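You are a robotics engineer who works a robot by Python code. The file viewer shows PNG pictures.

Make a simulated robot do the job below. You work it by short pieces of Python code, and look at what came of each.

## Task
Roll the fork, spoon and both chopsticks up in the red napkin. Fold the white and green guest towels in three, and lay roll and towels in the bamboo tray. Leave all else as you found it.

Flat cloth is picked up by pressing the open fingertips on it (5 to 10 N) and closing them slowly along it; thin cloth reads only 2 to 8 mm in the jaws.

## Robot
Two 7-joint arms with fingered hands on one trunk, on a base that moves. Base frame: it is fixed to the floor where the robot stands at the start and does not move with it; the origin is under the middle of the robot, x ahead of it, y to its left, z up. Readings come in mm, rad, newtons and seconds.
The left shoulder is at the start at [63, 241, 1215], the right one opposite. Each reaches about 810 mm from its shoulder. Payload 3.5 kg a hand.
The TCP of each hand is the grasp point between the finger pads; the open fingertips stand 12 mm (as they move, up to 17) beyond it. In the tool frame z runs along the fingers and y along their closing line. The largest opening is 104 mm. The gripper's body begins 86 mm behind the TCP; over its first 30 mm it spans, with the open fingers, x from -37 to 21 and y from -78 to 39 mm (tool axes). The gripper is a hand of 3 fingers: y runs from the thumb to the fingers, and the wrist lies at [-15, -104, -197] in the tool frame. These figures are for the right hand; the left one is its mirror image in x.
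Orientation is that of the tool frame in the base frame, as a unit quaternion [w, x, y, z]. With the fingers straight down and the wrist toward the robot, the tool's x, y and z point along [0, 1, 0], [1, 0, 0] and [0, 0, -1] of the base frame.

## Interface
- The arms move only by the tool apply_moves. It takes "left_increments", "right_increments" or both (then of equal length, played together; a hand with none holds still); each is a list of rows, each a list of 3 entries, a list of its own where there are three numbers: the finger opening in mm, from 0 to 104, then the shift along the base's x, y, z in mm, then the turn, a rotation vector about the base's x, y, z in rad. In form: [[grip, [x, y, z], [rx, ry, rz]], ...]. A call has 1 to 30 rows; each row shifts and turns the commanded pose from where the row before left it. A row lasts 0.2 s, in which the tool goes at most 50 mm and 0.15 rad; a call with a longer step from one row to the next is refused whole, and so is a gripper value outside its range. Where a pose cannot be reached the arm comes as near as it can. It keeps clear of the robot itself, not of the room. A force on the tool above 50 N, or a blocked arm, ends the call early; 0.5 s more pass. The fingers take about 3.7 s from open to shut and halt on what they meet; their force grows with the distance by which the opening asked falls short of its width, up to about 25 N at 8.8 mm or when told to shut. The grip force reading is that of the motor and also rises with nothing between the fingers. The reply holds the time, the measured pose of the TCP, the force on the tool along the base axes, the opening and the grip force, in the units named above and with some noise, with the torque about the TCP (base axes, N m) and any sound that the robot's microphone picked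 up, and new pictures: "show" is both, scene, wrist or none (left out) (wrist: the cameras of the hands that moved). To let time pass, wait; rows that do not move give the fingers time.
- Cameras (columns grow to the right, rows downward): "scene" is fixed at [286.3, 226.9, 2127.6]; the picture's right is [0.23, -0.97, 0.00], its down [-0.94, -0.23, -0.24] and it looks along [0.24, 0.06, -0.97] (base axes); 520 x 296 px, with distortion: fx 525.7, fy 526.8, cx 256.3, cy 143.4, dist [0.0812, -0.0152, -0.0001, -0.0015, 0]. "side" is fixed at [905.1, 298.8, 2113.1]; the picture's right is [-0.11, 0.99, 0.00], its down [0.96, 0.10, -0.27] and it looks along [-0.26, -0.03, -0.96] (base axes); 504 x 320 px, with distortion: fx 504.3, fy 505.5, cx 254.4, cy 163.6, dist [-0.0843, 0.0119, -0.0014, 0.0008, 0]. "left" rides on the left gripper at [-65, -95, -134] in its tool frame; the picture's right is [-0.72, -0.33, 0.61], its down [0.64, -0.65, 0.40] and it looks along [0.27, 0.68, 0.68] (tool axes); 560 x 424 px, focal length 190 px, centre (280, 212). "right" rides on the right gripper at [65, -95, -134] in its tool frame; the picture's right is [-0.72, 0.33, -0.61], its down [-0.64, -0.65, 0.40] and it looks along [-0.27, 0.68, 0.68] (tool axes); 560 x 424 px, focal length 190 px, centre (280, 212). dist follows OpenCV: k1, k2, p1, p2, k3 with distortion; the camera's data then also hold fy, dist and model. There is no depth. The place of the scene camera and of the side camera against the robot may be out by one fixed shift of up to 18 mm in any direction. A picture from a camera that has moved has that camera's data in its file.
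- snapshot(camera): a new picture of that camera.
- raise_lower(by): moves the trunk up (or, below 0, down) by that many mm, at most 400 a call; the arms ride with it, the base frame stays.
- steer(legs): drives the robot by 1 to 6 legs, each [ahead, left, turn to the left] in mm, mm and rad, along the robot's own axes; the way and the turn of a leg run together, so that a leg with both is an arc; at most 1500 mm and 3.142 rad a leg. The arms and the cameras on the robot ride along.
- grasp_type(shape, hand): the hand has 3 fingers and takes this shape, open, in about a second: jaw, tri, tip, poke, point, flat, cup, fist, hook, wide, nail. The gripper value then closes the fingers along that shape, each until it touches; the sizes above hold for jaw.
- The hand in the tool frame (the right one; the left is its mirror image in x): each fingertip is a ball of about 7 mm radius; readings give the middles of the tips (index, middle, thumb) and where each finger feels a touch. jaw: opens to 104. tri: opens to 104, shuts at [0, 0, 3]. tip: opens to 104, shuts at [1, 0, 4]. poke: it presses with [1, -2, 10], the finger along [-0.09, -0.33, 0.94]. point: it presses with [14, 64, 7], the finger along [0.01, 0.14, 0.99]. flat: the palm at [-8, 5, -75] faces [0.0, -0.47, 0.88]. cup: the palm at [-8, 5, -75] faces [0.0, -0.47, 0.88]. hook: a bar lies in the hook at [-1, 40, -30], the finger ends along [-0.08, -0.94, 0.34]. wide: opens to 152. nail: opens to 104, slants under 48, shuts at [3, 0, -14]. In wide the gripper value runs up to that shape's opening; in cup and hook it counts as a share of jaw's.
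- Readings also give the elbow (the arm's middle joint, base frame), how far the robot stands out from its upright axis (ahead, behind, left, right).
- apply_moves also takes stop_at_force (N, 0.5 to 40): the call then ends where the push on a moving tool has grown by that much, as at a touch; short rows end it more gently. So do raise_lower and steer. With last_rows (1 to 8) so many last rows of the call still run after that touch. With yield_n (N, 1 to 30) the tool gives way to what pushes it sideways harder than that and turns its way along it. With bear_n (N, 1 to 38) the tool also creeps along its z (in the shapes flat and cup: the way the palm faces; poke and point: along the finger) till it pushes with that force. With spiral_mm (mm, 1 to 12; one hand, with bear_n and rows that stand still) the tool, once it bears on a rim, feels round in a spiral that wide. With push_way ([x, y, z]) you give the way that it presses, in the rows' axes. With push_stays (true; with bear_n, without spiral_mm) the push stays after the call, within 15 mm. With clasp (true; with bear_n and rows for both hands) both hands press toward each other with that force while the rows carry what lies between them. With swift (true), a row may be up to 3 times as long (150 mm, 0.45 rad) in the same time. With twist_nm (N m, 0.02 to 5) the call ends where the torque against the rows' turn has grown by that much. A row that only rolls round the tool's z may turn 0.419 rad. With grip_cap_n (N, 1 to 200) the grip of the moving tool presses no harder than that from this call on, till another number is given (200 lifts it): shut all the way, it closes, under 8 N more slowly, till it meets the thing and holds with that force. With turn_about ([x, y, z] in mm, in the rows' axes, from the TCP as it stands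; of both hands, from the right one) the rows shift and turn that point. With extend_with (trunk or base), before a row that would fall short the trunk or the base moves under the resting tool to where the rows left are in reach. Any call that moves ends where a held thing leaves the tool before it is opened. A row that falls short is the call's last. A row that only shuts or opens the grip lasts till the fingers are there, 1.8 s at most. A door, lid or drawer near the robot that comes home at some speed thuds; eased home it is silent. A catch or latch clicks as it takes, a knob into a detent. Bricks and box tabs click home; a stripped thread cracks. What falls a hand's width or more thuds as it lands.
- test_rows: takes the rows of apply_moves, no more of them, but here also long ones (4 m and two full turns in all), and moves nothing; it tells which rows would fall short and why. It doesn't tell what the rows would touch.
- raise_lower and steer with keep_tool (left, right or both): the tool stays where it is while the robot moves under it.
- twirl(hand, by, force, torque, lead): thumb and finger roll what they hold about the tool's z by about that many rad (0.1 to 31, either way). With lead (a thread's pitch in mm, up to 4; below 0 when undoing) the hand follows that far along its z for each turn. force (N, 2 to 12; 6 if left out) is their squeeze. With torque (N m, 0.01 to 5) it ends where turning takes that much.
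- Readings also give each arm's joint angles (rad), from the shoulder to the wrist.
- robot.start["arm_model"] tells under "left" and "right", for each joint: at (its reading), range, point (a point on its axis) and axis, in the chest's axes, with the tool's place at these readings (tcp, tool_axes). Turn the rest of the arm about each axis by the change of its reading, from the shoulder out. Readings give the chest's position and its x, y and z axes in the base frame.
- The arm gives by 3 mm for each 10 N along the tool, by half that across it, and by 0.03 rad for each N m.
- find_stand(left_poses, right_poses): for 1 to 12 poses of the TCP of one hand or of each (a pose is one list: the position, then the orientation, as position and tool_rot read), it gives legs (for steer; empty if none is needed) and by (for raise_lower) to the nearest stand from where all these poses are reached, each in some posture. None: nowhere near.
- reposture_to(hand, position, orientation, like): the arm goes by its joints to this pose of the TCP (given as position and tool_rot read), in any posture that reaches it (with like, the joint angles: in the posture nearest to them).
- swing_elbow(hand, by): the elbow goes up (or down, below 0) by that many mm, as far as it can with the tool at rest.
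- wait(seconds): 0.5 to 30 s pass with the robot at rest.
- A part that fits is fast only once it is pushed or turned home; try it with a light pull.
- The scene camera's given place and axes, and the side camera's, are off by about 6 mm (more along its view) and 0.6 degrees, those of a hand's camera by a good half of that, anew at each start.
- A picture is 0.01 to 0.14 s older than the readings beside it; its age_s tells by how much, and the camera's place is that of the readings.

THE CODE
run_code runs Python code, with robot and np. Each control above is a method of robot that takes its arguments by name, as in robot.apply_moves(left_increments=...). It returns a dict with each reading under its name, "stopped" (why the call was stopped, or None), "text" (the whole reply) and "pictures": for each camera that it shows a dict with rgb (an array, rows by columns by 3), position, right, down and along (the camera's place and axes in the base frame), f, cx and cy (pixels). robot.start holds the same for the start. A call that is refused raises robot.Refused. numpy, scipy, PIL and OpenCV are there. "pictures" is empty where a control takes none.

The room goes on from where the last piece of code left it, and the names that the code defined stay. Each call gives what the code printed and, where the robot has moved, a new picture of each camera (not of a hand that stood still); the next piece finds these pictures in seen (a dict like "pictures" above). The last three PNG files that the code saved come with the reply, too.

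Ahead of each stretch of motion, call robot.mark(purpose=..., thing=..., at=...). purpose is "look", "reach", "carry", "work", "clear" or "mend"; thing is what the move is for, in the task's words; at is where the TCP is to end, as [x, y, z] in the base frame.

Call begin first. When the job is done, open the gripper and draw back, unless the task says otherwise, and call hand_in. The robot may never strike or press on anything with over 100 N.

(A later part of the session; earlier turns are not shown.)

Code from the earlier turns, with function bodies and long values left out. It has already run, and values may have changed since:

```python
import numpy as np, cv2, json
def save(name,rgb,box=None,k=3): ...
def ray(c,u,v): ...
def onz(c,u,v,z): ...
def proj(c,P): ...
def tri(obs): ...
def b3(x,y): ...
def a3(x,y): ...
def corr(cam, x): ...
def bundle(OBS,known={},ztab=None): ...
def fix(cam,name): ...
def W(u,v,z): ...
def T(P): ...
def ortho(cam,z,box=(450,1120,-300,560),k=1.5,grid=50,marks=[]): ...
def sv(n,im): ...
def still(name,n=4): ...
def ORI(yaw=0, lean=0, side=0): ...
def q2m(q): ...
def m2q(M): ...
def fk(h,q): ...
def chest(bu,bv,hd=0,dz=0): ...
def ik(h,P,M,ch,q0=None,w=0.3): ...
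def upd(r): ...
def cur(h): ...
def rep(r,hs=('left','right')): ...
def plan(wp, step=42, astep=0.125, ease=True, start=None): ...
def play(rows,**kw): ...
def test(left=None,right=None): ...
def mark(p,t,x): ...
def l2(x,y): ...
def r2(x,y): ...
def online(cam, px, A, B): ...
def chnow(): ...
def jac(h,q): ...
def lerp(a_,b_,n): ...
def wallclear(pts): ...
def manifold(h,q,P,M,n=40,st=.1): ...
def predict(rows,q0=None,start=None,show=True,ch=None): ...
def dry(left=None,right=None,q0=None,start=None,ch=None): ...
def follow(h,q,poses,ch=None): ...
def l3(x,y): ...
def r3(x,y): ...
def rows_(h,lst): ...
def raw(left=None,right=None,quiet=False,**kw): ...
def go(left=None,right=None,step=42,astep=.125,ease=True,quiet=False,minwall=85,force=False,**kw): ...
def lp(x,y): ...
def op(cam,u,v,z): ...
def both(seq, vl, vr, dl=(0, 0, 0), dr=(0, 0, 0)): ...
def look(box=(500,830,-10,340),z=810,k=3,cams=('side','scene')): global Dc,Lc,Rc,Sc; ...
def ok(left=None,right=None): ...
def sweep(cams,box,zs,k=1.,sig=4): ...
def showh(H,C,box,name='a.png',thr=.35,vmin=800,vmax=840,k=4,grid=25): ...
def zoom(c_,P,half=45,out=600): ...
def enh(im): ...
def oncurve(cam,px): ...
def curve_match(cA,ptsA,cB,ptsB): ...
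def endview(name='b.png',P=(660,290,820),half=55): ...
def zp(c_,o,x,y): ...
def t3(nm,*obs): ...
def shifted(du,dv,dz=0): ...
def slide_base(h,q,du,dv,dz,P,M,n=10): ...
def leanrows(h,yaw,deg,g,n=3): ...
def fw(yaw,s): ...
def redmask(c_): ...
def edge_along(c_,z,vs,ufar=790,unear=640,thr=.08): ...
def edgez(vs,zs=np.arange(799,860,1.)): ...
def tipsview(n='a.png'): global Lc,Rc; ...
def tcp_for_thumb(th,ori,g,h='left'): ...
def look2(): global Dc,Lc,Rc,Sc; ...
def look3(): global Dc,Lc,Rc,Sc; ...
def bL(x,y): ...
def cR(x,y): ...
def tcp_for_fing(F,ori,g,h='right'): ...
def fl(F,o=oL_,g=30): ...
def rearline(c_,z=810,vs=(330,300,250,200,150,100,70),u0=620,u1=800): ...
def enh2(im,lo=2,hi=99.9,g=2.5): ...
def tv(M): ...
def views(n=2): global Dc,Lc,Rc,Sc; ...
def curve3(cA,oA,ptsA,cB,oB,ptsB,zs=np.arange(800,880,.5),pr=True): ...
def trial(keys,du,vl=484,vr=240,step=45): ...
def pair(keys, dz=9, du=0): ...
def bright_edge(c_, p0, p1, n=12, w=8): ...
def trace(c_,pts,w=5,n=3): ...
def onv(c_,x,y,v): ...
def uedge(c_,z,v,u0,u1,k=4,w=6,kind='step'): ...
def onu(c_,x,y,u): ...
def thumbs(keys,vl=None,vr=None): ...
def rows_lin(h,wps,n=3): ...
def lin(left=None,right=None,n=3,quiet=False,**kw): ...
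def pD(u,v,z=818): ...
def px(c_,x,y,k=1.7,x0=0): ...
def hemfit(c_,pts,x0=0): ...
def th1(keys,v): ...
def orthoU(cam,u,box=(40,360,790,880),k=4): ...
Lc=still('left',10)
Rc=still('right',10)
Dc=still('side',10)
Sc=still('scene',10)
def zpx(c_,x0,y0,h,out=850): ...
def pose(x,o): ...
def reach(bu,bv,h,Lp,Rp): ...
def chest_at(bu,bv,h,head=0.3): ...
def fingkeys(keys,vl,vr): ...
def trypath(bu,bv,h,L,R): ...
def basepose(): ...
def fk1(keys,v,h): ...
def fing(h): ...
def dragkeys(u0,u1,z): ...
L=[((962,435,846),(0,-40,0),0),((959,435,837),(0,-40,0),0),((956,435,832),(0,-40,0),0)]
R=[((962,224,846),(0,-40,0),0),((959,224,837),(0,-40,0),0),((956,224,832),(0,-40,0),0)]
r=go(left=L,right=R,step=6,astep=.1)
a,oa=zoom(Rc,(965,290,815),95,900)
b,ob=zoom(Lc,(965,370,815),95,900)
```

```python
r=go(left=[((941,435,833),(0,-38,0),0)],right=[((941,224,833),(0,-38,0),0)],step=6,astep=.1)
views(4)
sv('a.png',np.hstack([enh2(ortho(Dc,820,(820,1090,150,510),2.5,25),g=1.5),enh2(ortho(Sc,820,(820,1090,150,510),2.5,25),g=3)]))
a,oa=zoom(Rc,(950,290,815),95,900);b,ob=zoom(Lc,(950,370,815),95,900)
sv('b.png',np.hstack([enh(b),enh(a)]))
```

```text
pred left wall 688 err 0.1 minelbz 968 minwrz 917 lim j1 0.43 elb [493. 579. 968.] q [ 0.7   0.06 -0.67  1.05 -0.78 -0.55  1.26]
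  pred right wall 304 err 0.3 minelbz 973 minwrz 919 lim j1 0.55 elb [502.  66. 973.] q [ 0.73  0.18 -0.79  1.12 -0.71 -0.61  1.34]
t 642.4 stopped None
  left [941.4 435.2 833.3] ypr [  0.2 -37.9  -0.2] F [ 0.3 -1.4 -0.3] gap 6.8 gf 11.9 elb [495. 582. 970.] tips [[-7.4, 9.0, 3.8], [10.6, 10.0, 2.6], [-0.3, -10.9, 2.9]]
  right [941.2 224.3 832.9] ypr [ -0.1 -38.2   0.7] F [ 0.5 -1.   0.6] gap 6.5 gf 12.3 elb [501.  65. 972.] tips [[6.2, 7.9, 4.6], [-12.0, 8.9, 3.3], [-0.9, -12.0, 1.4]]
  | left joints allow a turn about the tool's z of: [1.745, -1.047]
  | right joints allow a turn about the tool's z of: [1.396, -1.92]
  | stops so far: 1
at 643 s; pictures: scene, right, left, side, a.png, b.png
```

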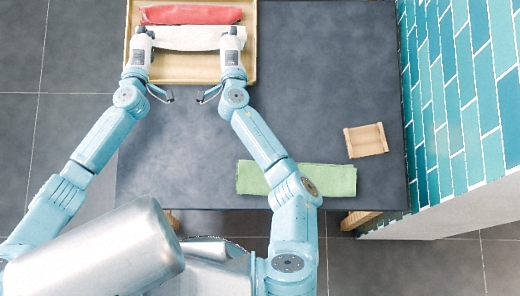

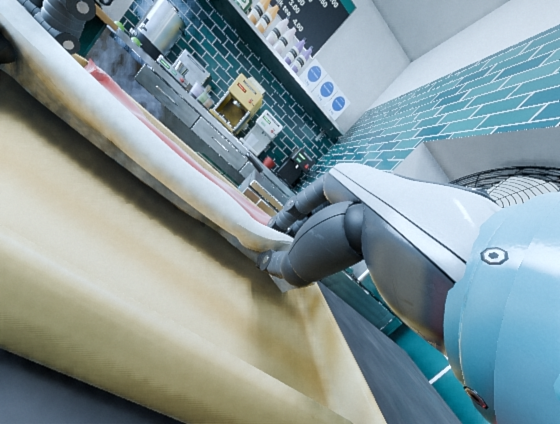

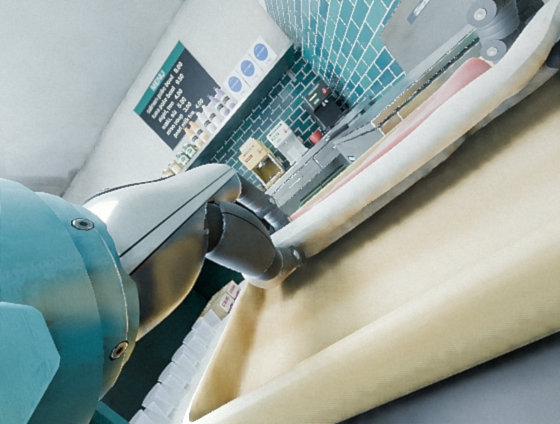

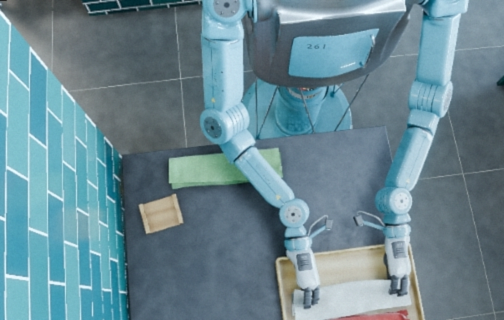

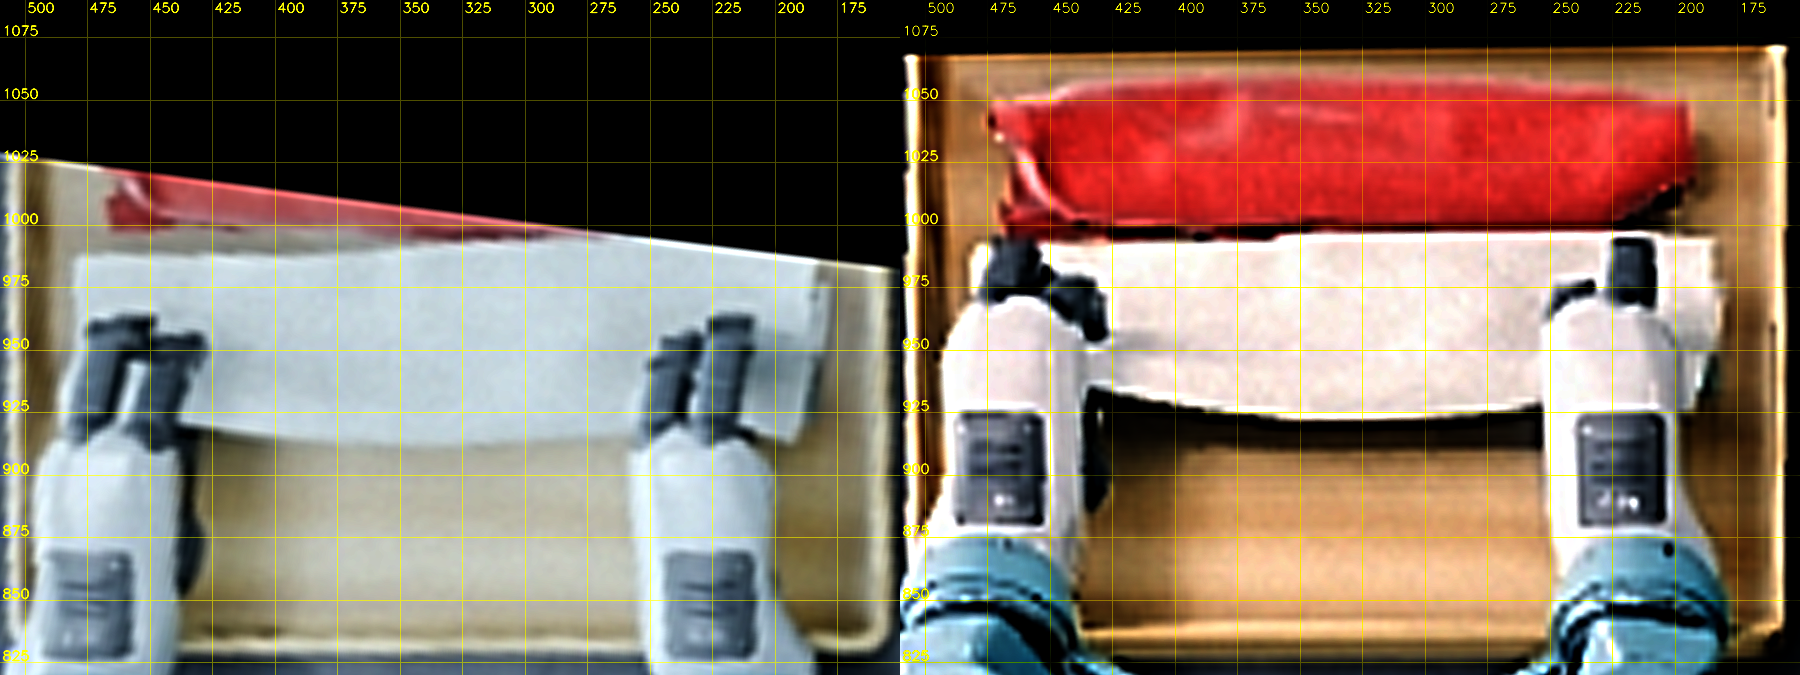

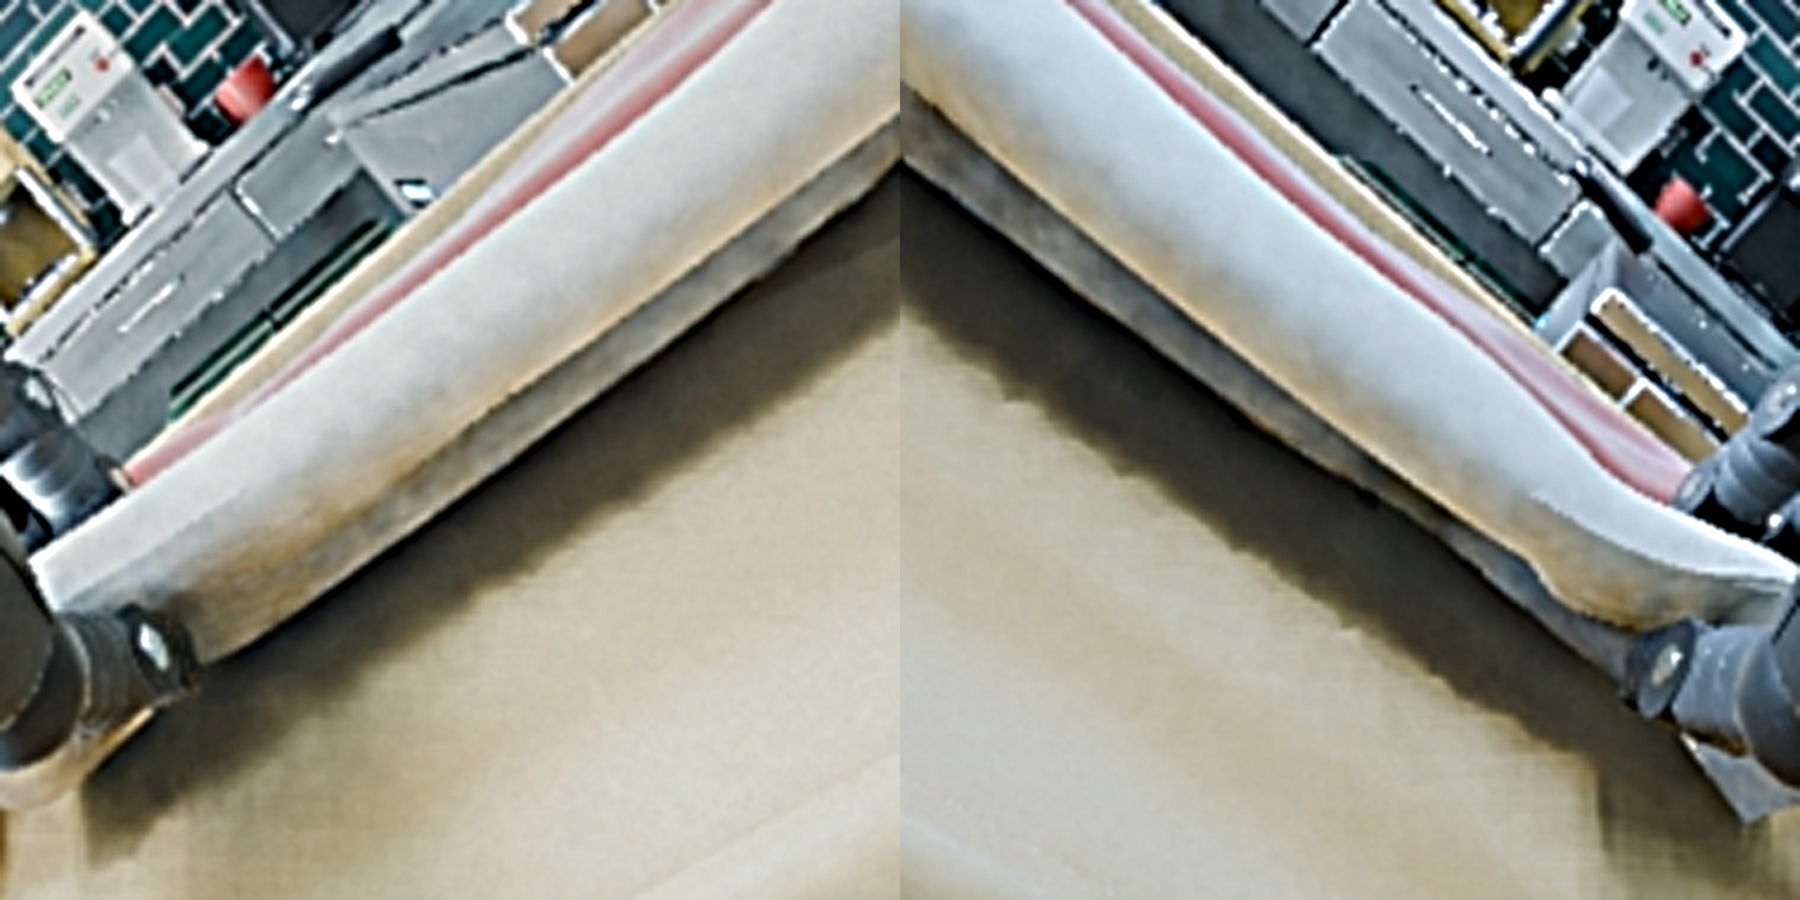

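```python
mark('clear','white guest towel',(910,435,838))
rk=[(941,835,-35,14),(940,837,-31,24),(936,837,-27,30),(926,837,-25,30),(916,837.5,-23,30),(909,838,-21,30)]
L=[((u,435,z),(0,l,0),g) for u,z,l,g in rk];R=[((u,224,z),(0,l,0),g) for u,z,l,g in rk]
rows=dict(left_increments=rows_lin('left',L,2),right_increments=rows_lin('right',R,2));predict(rows);print(robot.test_rows(**rows)['text'])
r=lin(left=L,right=R,n=2)
print(fing('left'),fing('right'))
views(4)
sv('a.png',np.hstack([enh2(ortho(Dc,818,(820,1090,150,510),2.5,25),g=1.5),enh2(ortho(Sc,818,(820,1090,150,510),2.5,25),g=3)]))
sv('b.png',np.hstack([cv2.resize(Lc['rgb'],None,fx=1.7,fy=1.7,interpolation=cv2.INTER_CUBIC),cv2.resize(Rc['rgb'],None,fx=1.7,fy=1.7,interpolation=cv2.INTER_CUBIC)]))
```

```text
pred left wall 688 err 0.3 minelbz 971 minwrz 931 lim j1 0.48 elb [507. 604. 981.] q [ 0.77  0.15 -0.75  1.26 -0.17 -0.9   0.86]
  pred right wall 280 err 0.2 minelbz 974 minwrz 930 lim j1 0.59 elb [516.  42. 989.] q [ 0.8   0.26 -0.85  1.32 -0.11 -0.91  0.95]
every row is in reach
left fingertips at the last pose, as now bent (base frame): [[796.0, 628.0, 837.0], [792.0, 646.0, 839.0], [777.0, 630.0, 831.0]]
right fingertips at the last pose, as now bent (base frame): [[840.0, 436.0, 837.0], [845.0, 417.0, 838.0], [823.0, 423.0, 832.0]]
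t 645.3 stopped None
  left [908.6 435.3 837.3] ypr [ -0.1 -21.   -0.1] F [-0.1 -0.8  0.3] gap 30.4 gf 0.0 elb [506. 604. 980.] tips [[-5.7, 22.3, 3.8], [11.3, 21.7, 4.4], [1.2, -23.5, 2.6]]
  right [908.7 223.1 837.7] ypr [  0.  -21.2  -0.4] F [ 0.2 -0.3  0.3] gap 27.2 gf 0.0 elb [515.  44. 987.] tips [[6.3, 21.7, 4.6], [-11.0, 21.9, 3.2], [0.4, -22.7, 2.6]]
  | left joints allow a turn about the tool's z of: [0.873, -1.222]
  | right joints allow a turn about the tool's z of: [1.396, -0.873]
  | stops so far: 1
(array([930.6, 438. , 841.3]), array([887.6, 436.5, 826.5])) (array([930.4, 220.8, 842. ]), array([888.5, 223.5, 827.1]))
at 645 s; pictures: scene, right, left, side, a.png, b.png
```

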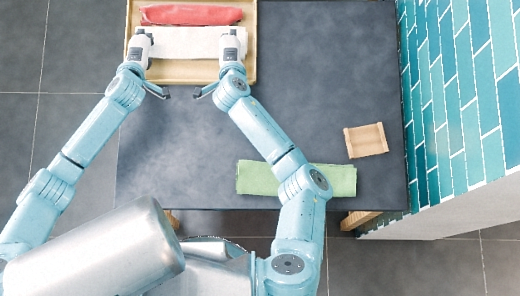

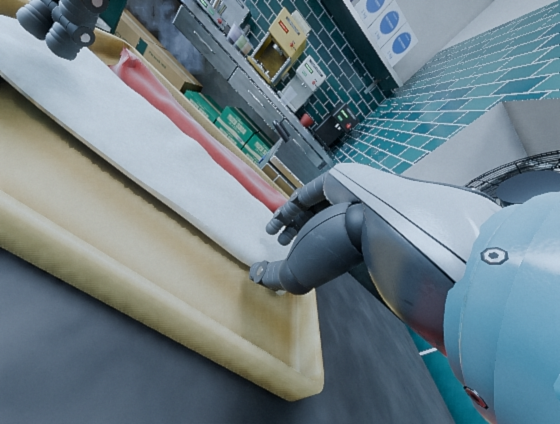

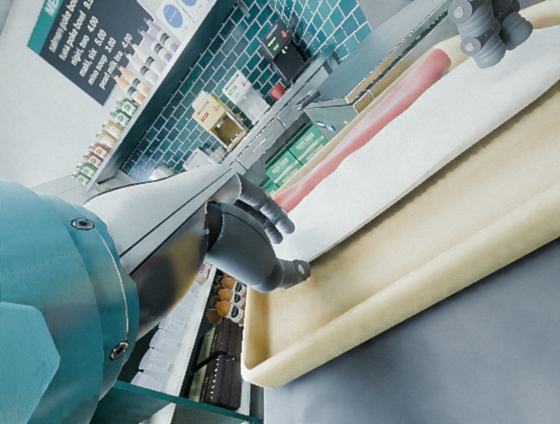

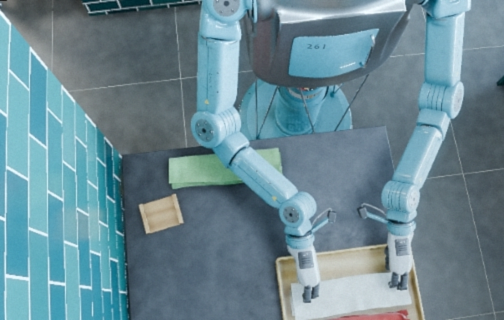

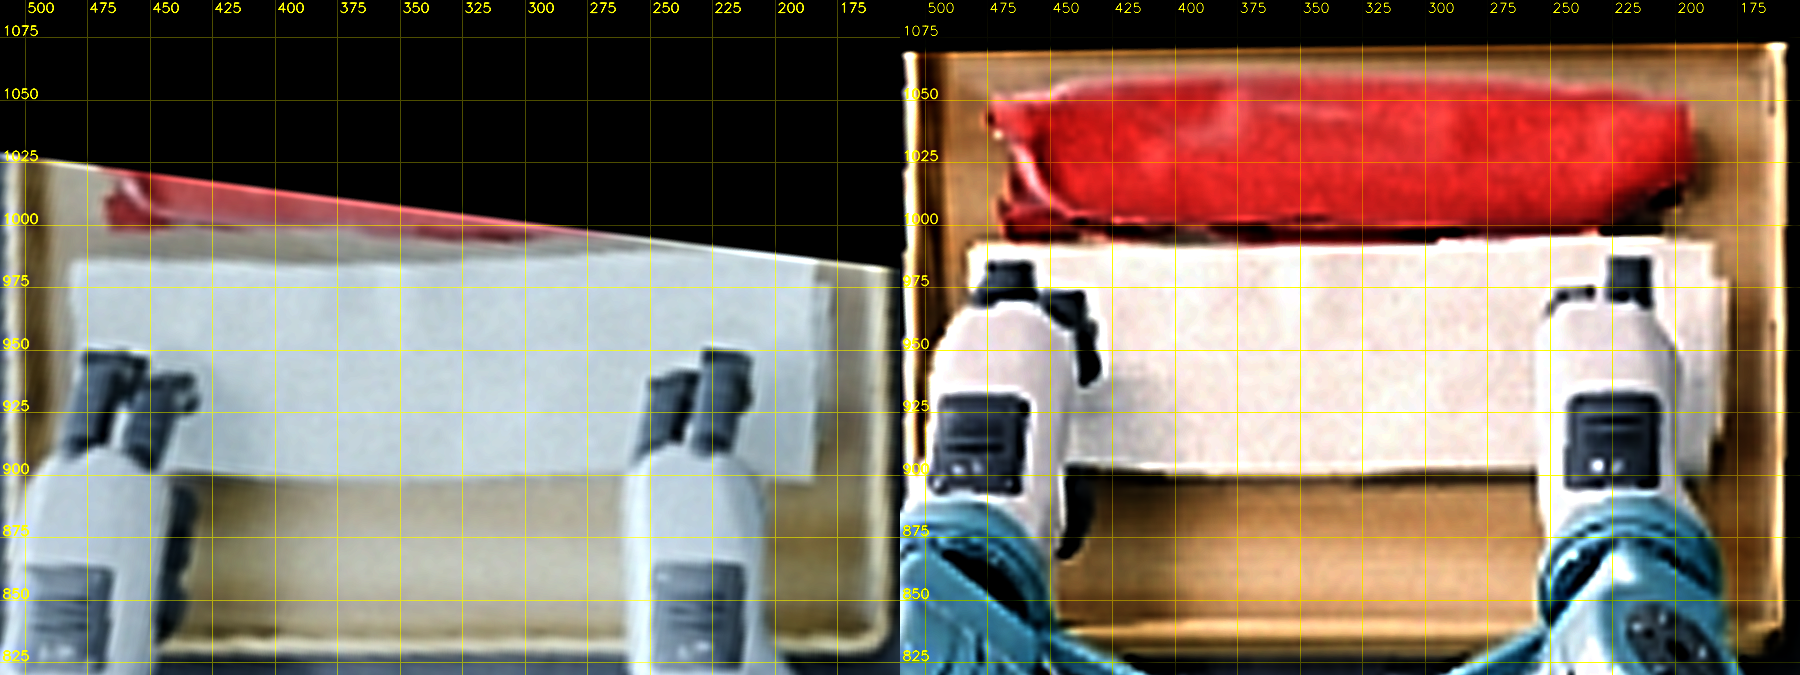

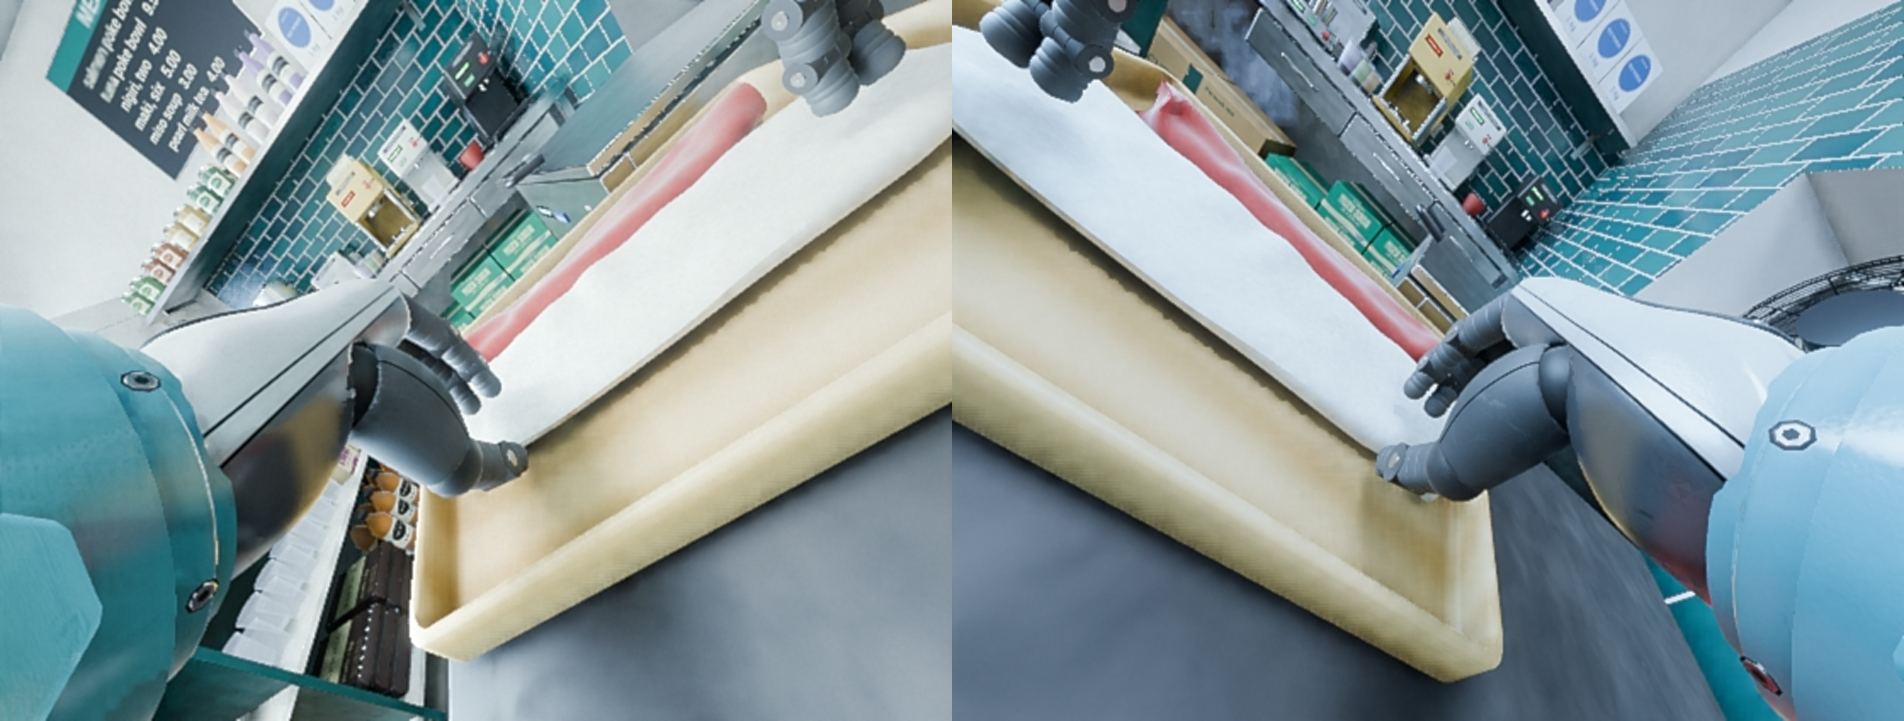

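```python
Dc0,Sc0=Dc,Sc
L=[((922,430,847),(0,-17,0),6),((946,425,845),(0,-12,0),6),((949,425,835),(0,-12,0),6)]
R=[((922,229,847),(0,-17,0),6),((944,234,845),(0,-12,0),6),((947,234,835),(0,-12,0),6)]
rows=plan(dict(left=L+[((975,425,829),None,None)],right=R+[((973,234,829),None,None)]),10,.1,True);predict(rows);t_=robot.test_rows(**rows)['text'];print(t_)
if 'every row is in reach' in t_:
    mark('reach','white guest towel',(949,425,831))
    r=go(left=L,right=R,step=10,astep=.1,quiet=True)
    mark('work','white guest towel',(973,425,831))
    seq=[(6,(0,0,0))]*4+[(6,(3,0,0)),(6,(5,0,0)),(6,(5,0,0)),(6,(5,0,0)),(6,(4,0,0)),(6,(2,0,0))]
    r=raw(left=seq,right=seq,bear_n=2.5,push_way=[0,0,-1])
    views(4)
    sv('a.png',np.hstack([enh2(ortho(Dc,818,(820,1090,150,510),2.5,25),g=1.5),enh2(ortho(Sc,818,(820,1090,150,510),2.5,25),g=3)]))
    sv('b.png',np.hstack([cv2.resize(Lc['rgb'],None,fx=1.7,fy=1.7,interpolation=cv2.INTER_CUBIC),cv2.resize(Rc['rgb'],None,fx=1.7,fy=1.7,interpolation=cv2.INTER_CUBIC)]))
    sv('c.png',np.hstack([enh(ortho(Lc,818,(860,1110,150,510),2.4,25)),enh(ortho(Rc,818,(860,1110,150,510),2.4,25))]))
```

```text
pred left wall 678 err 0.3 minelbz 985 minwrz 992 lim j1 0.28 elb [ 576.  525. 1076.] q [ 1.16 -0.12 -0.72  0.41  0.06 -0.62  0.67]
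  pred right wall 285 err 0.3 minelbz 992 minwrz 992 lim j1 0.42 elb [ 575.  115. 1056.] q [ 1.1   0.02 -0.83  0.64  0.15 -0.72  0.72]
every row is in reach
left fingertips at the last pose, as now bent (base frame): [[875.0, 637.0, 830.0], [871.0, 654.0, 830.0], [830.0, 634.0, 822.0]]
right fingertips at the last pose, as now bent (base frame): [[914.0, 463.0, 830.0], [918.0, 446.0, 830.0], [872.0, 447.0, 821.0]]
t 649.8 stopped None
  left [973.  425.  831.4] ypr [ -0.2 -12.2  -0. ] F [-0.8  0.1  1.3] gap 4.8 gf 0.1 elb [ 574.  531. 1068.] tips [[-6.0, 9.9, 4.3], [10.3, 9.3, 4.1], [-0.1, -11.1, 2.7]]
  right [970.6 234.6 829. ] ypr [  0.  -11.9   0. ] F [-0.6 -0.3  1.3] gap 3.4 gf 1.3 elb [ 574.  115. 1053.] tips [[6.0, 7.0, 3.7], [-10.4, 8.0, 3.9], [0.0, -7.4, 1.9]]
  | left joints allow a turn about the tool's z of: [0.349, -0.175]
  | right joints allow a turn about the tool's z of: [0.349, -0.349]
  | stops so far: 1
at 650 s; pictures: scene, right, left, side, a.png, b.png, c.png
```

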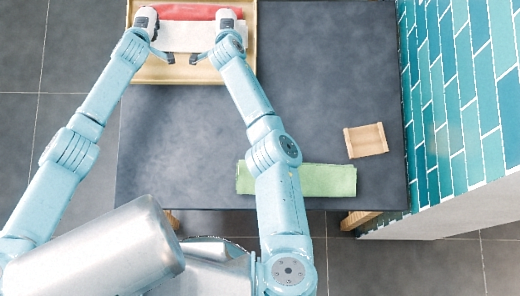

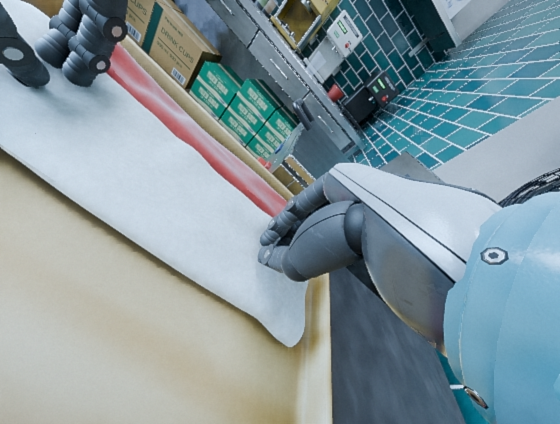

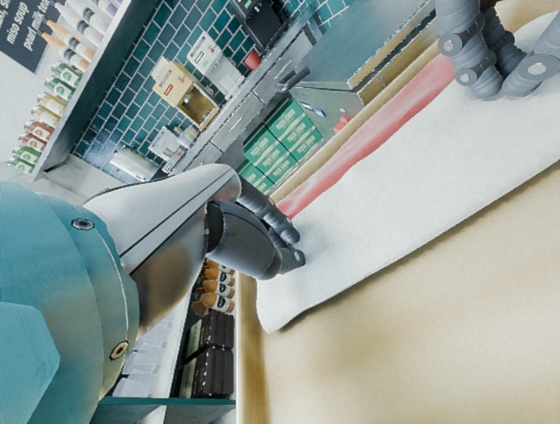

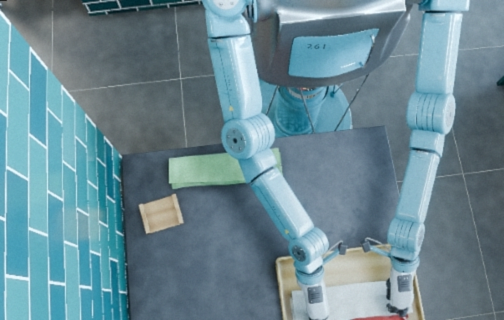

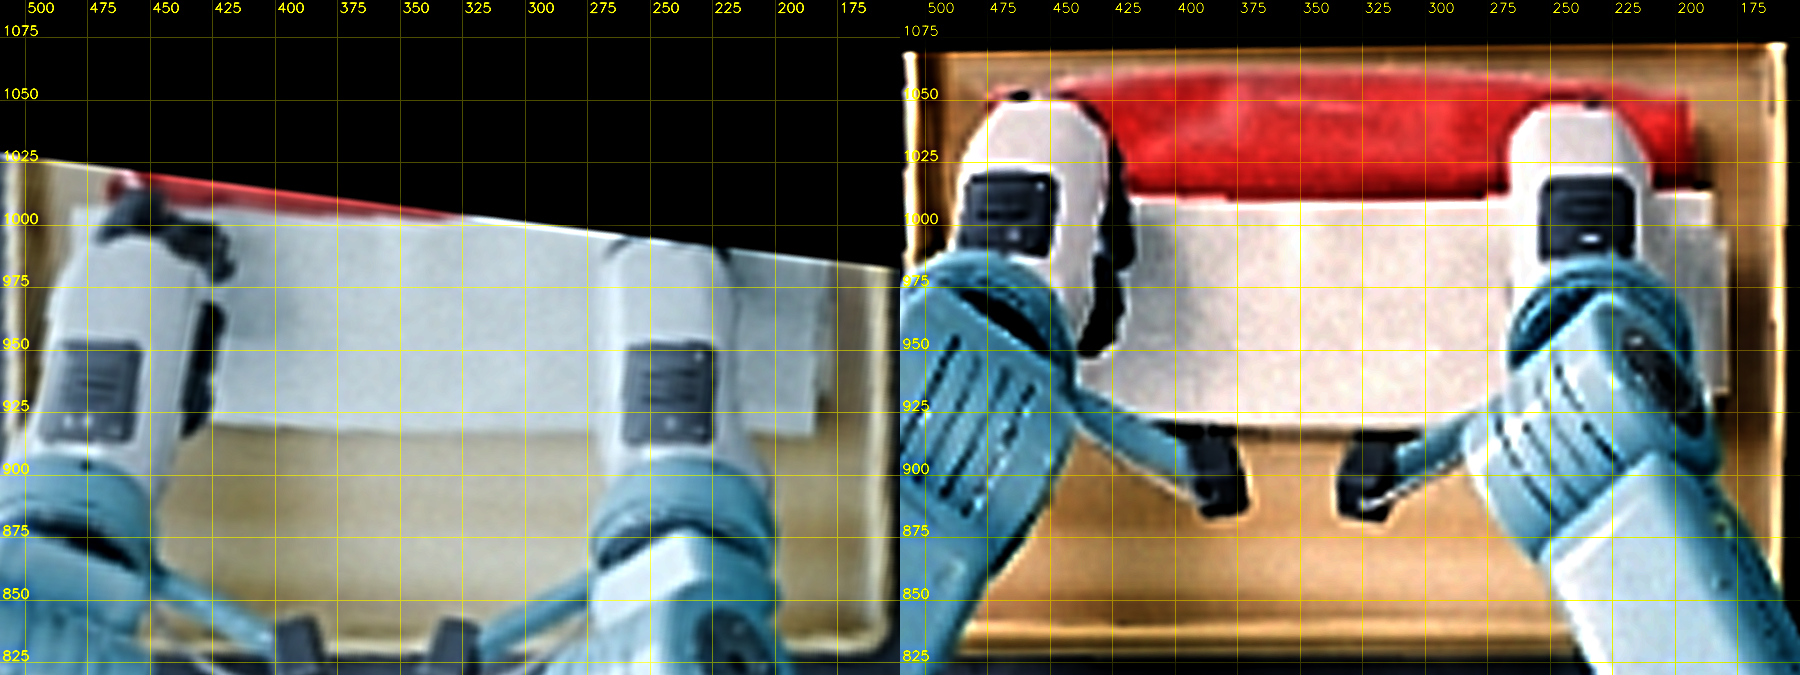

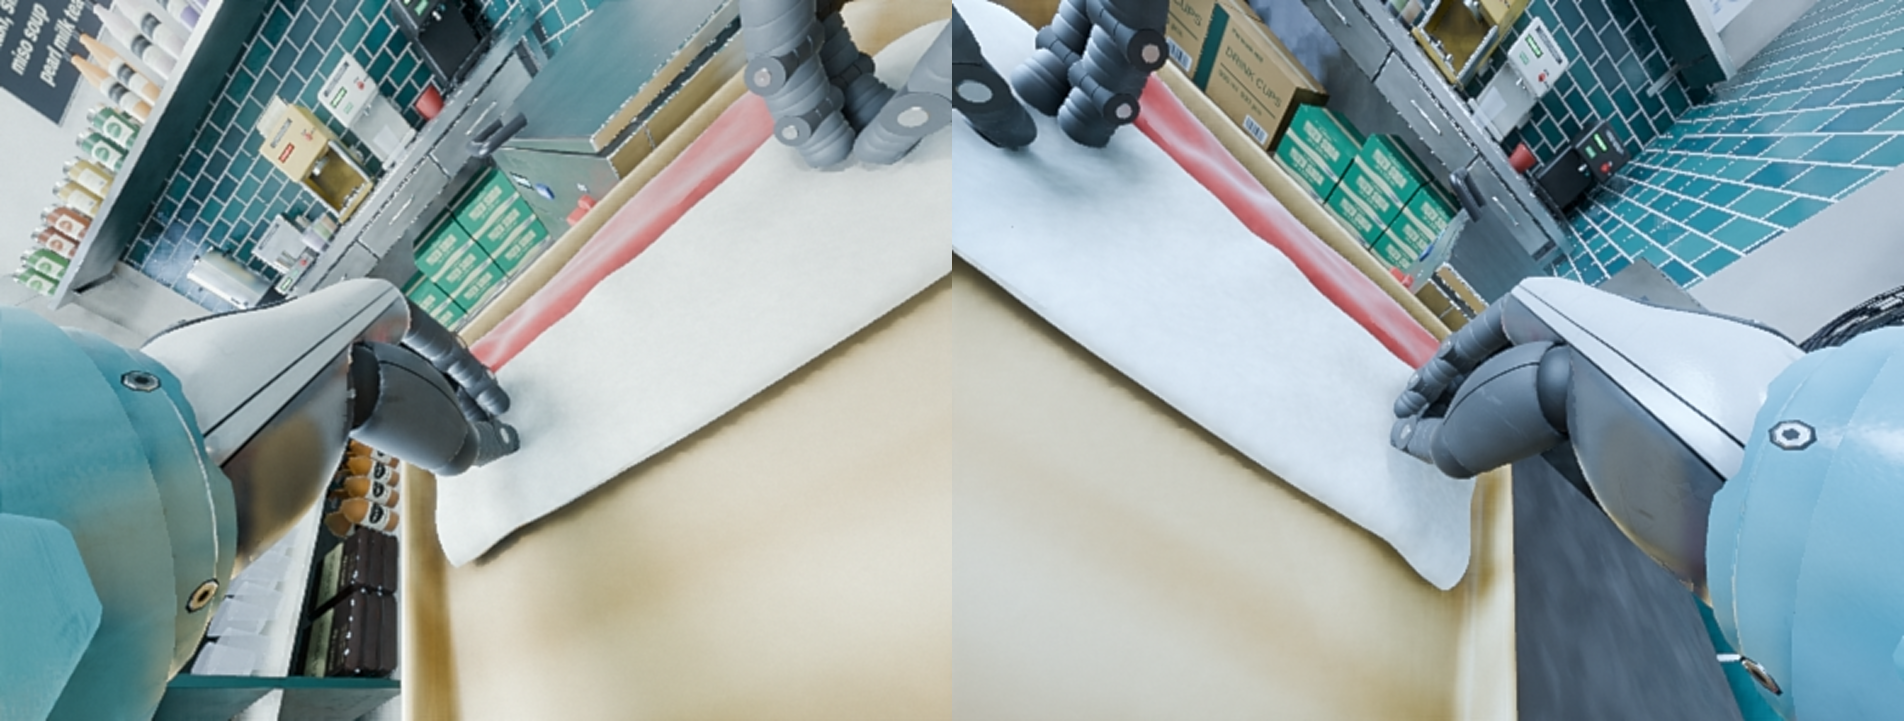

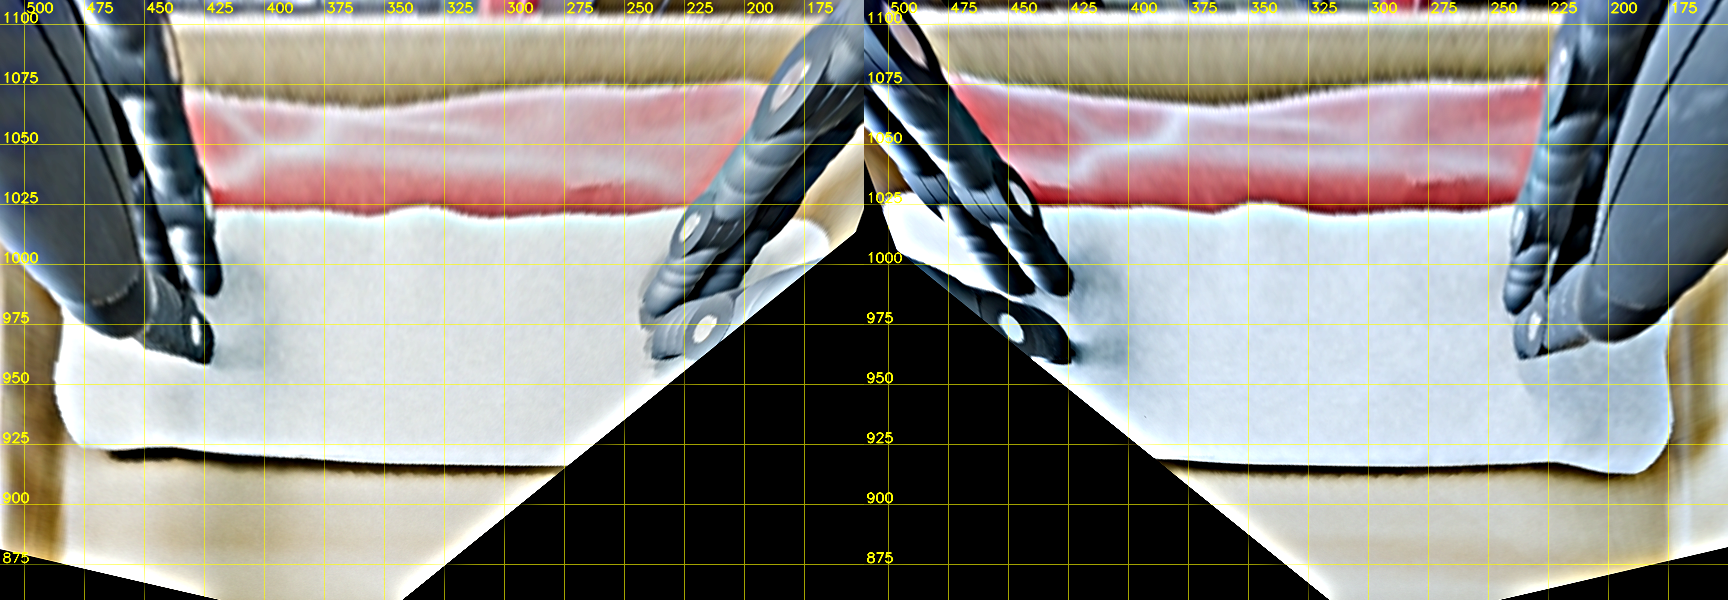

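```python
r=raw(left=[(6,(2,0,0)),(6,(2,0,0)),(6,(1,0,0))],right=[(6,(3,0,0)),(6,(4,0,0)),(6,(3,0,0))],quiet=True)
mark('clear','white guest towel',(955,425,885))
up=[(6,(0,0,3)),(14,(0,0,6)),(20,(-2,0,12)),(24,(-8,0,18)),(24,(-14,0,16))]
r=raw(left=up,right=up)
views(4)
sv('a.png',np.hstack([enh2(ortho(Dc,818,(820,1090,150,510),2.5,25),g=1.5),enh2(ortho(Sc,818,(820,1090,150,510),2.5,25),g=3)]))
sv('b.png',np.hstack([cv2.resize(Lc['rgb'],None,fx=1.7,fy=1.7,interpolation=cv2.INTER_CUBIC),cv2.resize(Rc['rgb'],None,fx=1.7,fy=1.7,interpolation=cv2.INTER_CUBIC)]))
sv('c.png',np.hstack([enh(ortho(Lc,820,(820,1110,150,510),2.4,25)),enh(ortho(Rc,820,(820,1110,150,510),2.4,25))]))
```

```text
t 653.0 stopped None
  left [954.2 425.  885.8] ypr [ -0.  -12.4   0.1] F [-0.9 -0.1  1. ] gap 21.5 gf 0.0 elb [ 571.  586. 1060.] tips [[-5.9, 18.7, 3.9], [11.5, 18.5, 4.0], [0.5, -19.5, 3.0]]
  right [957.1 233.8 882.9] ypr [ -0.1 -11.8   0. ] F [-0.1 -0.2  0.2] gap 25.6 gf 0.1 elb [ 571.   81. 1050.] tips [[5.7, 18.1, 3.7], [-10.1, 18.6, 3.6], [0.0, -19.2, 2.7]]
  | left joints allow a turn about the tool's z of: [0.873, -0.698]
  | right joints allow a turn about the tool's z of: [0.698, -0.873]
  | stops so far: 1
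at 653 s; pictures: scene, right, left, side, a.png, b.png, c.png
```

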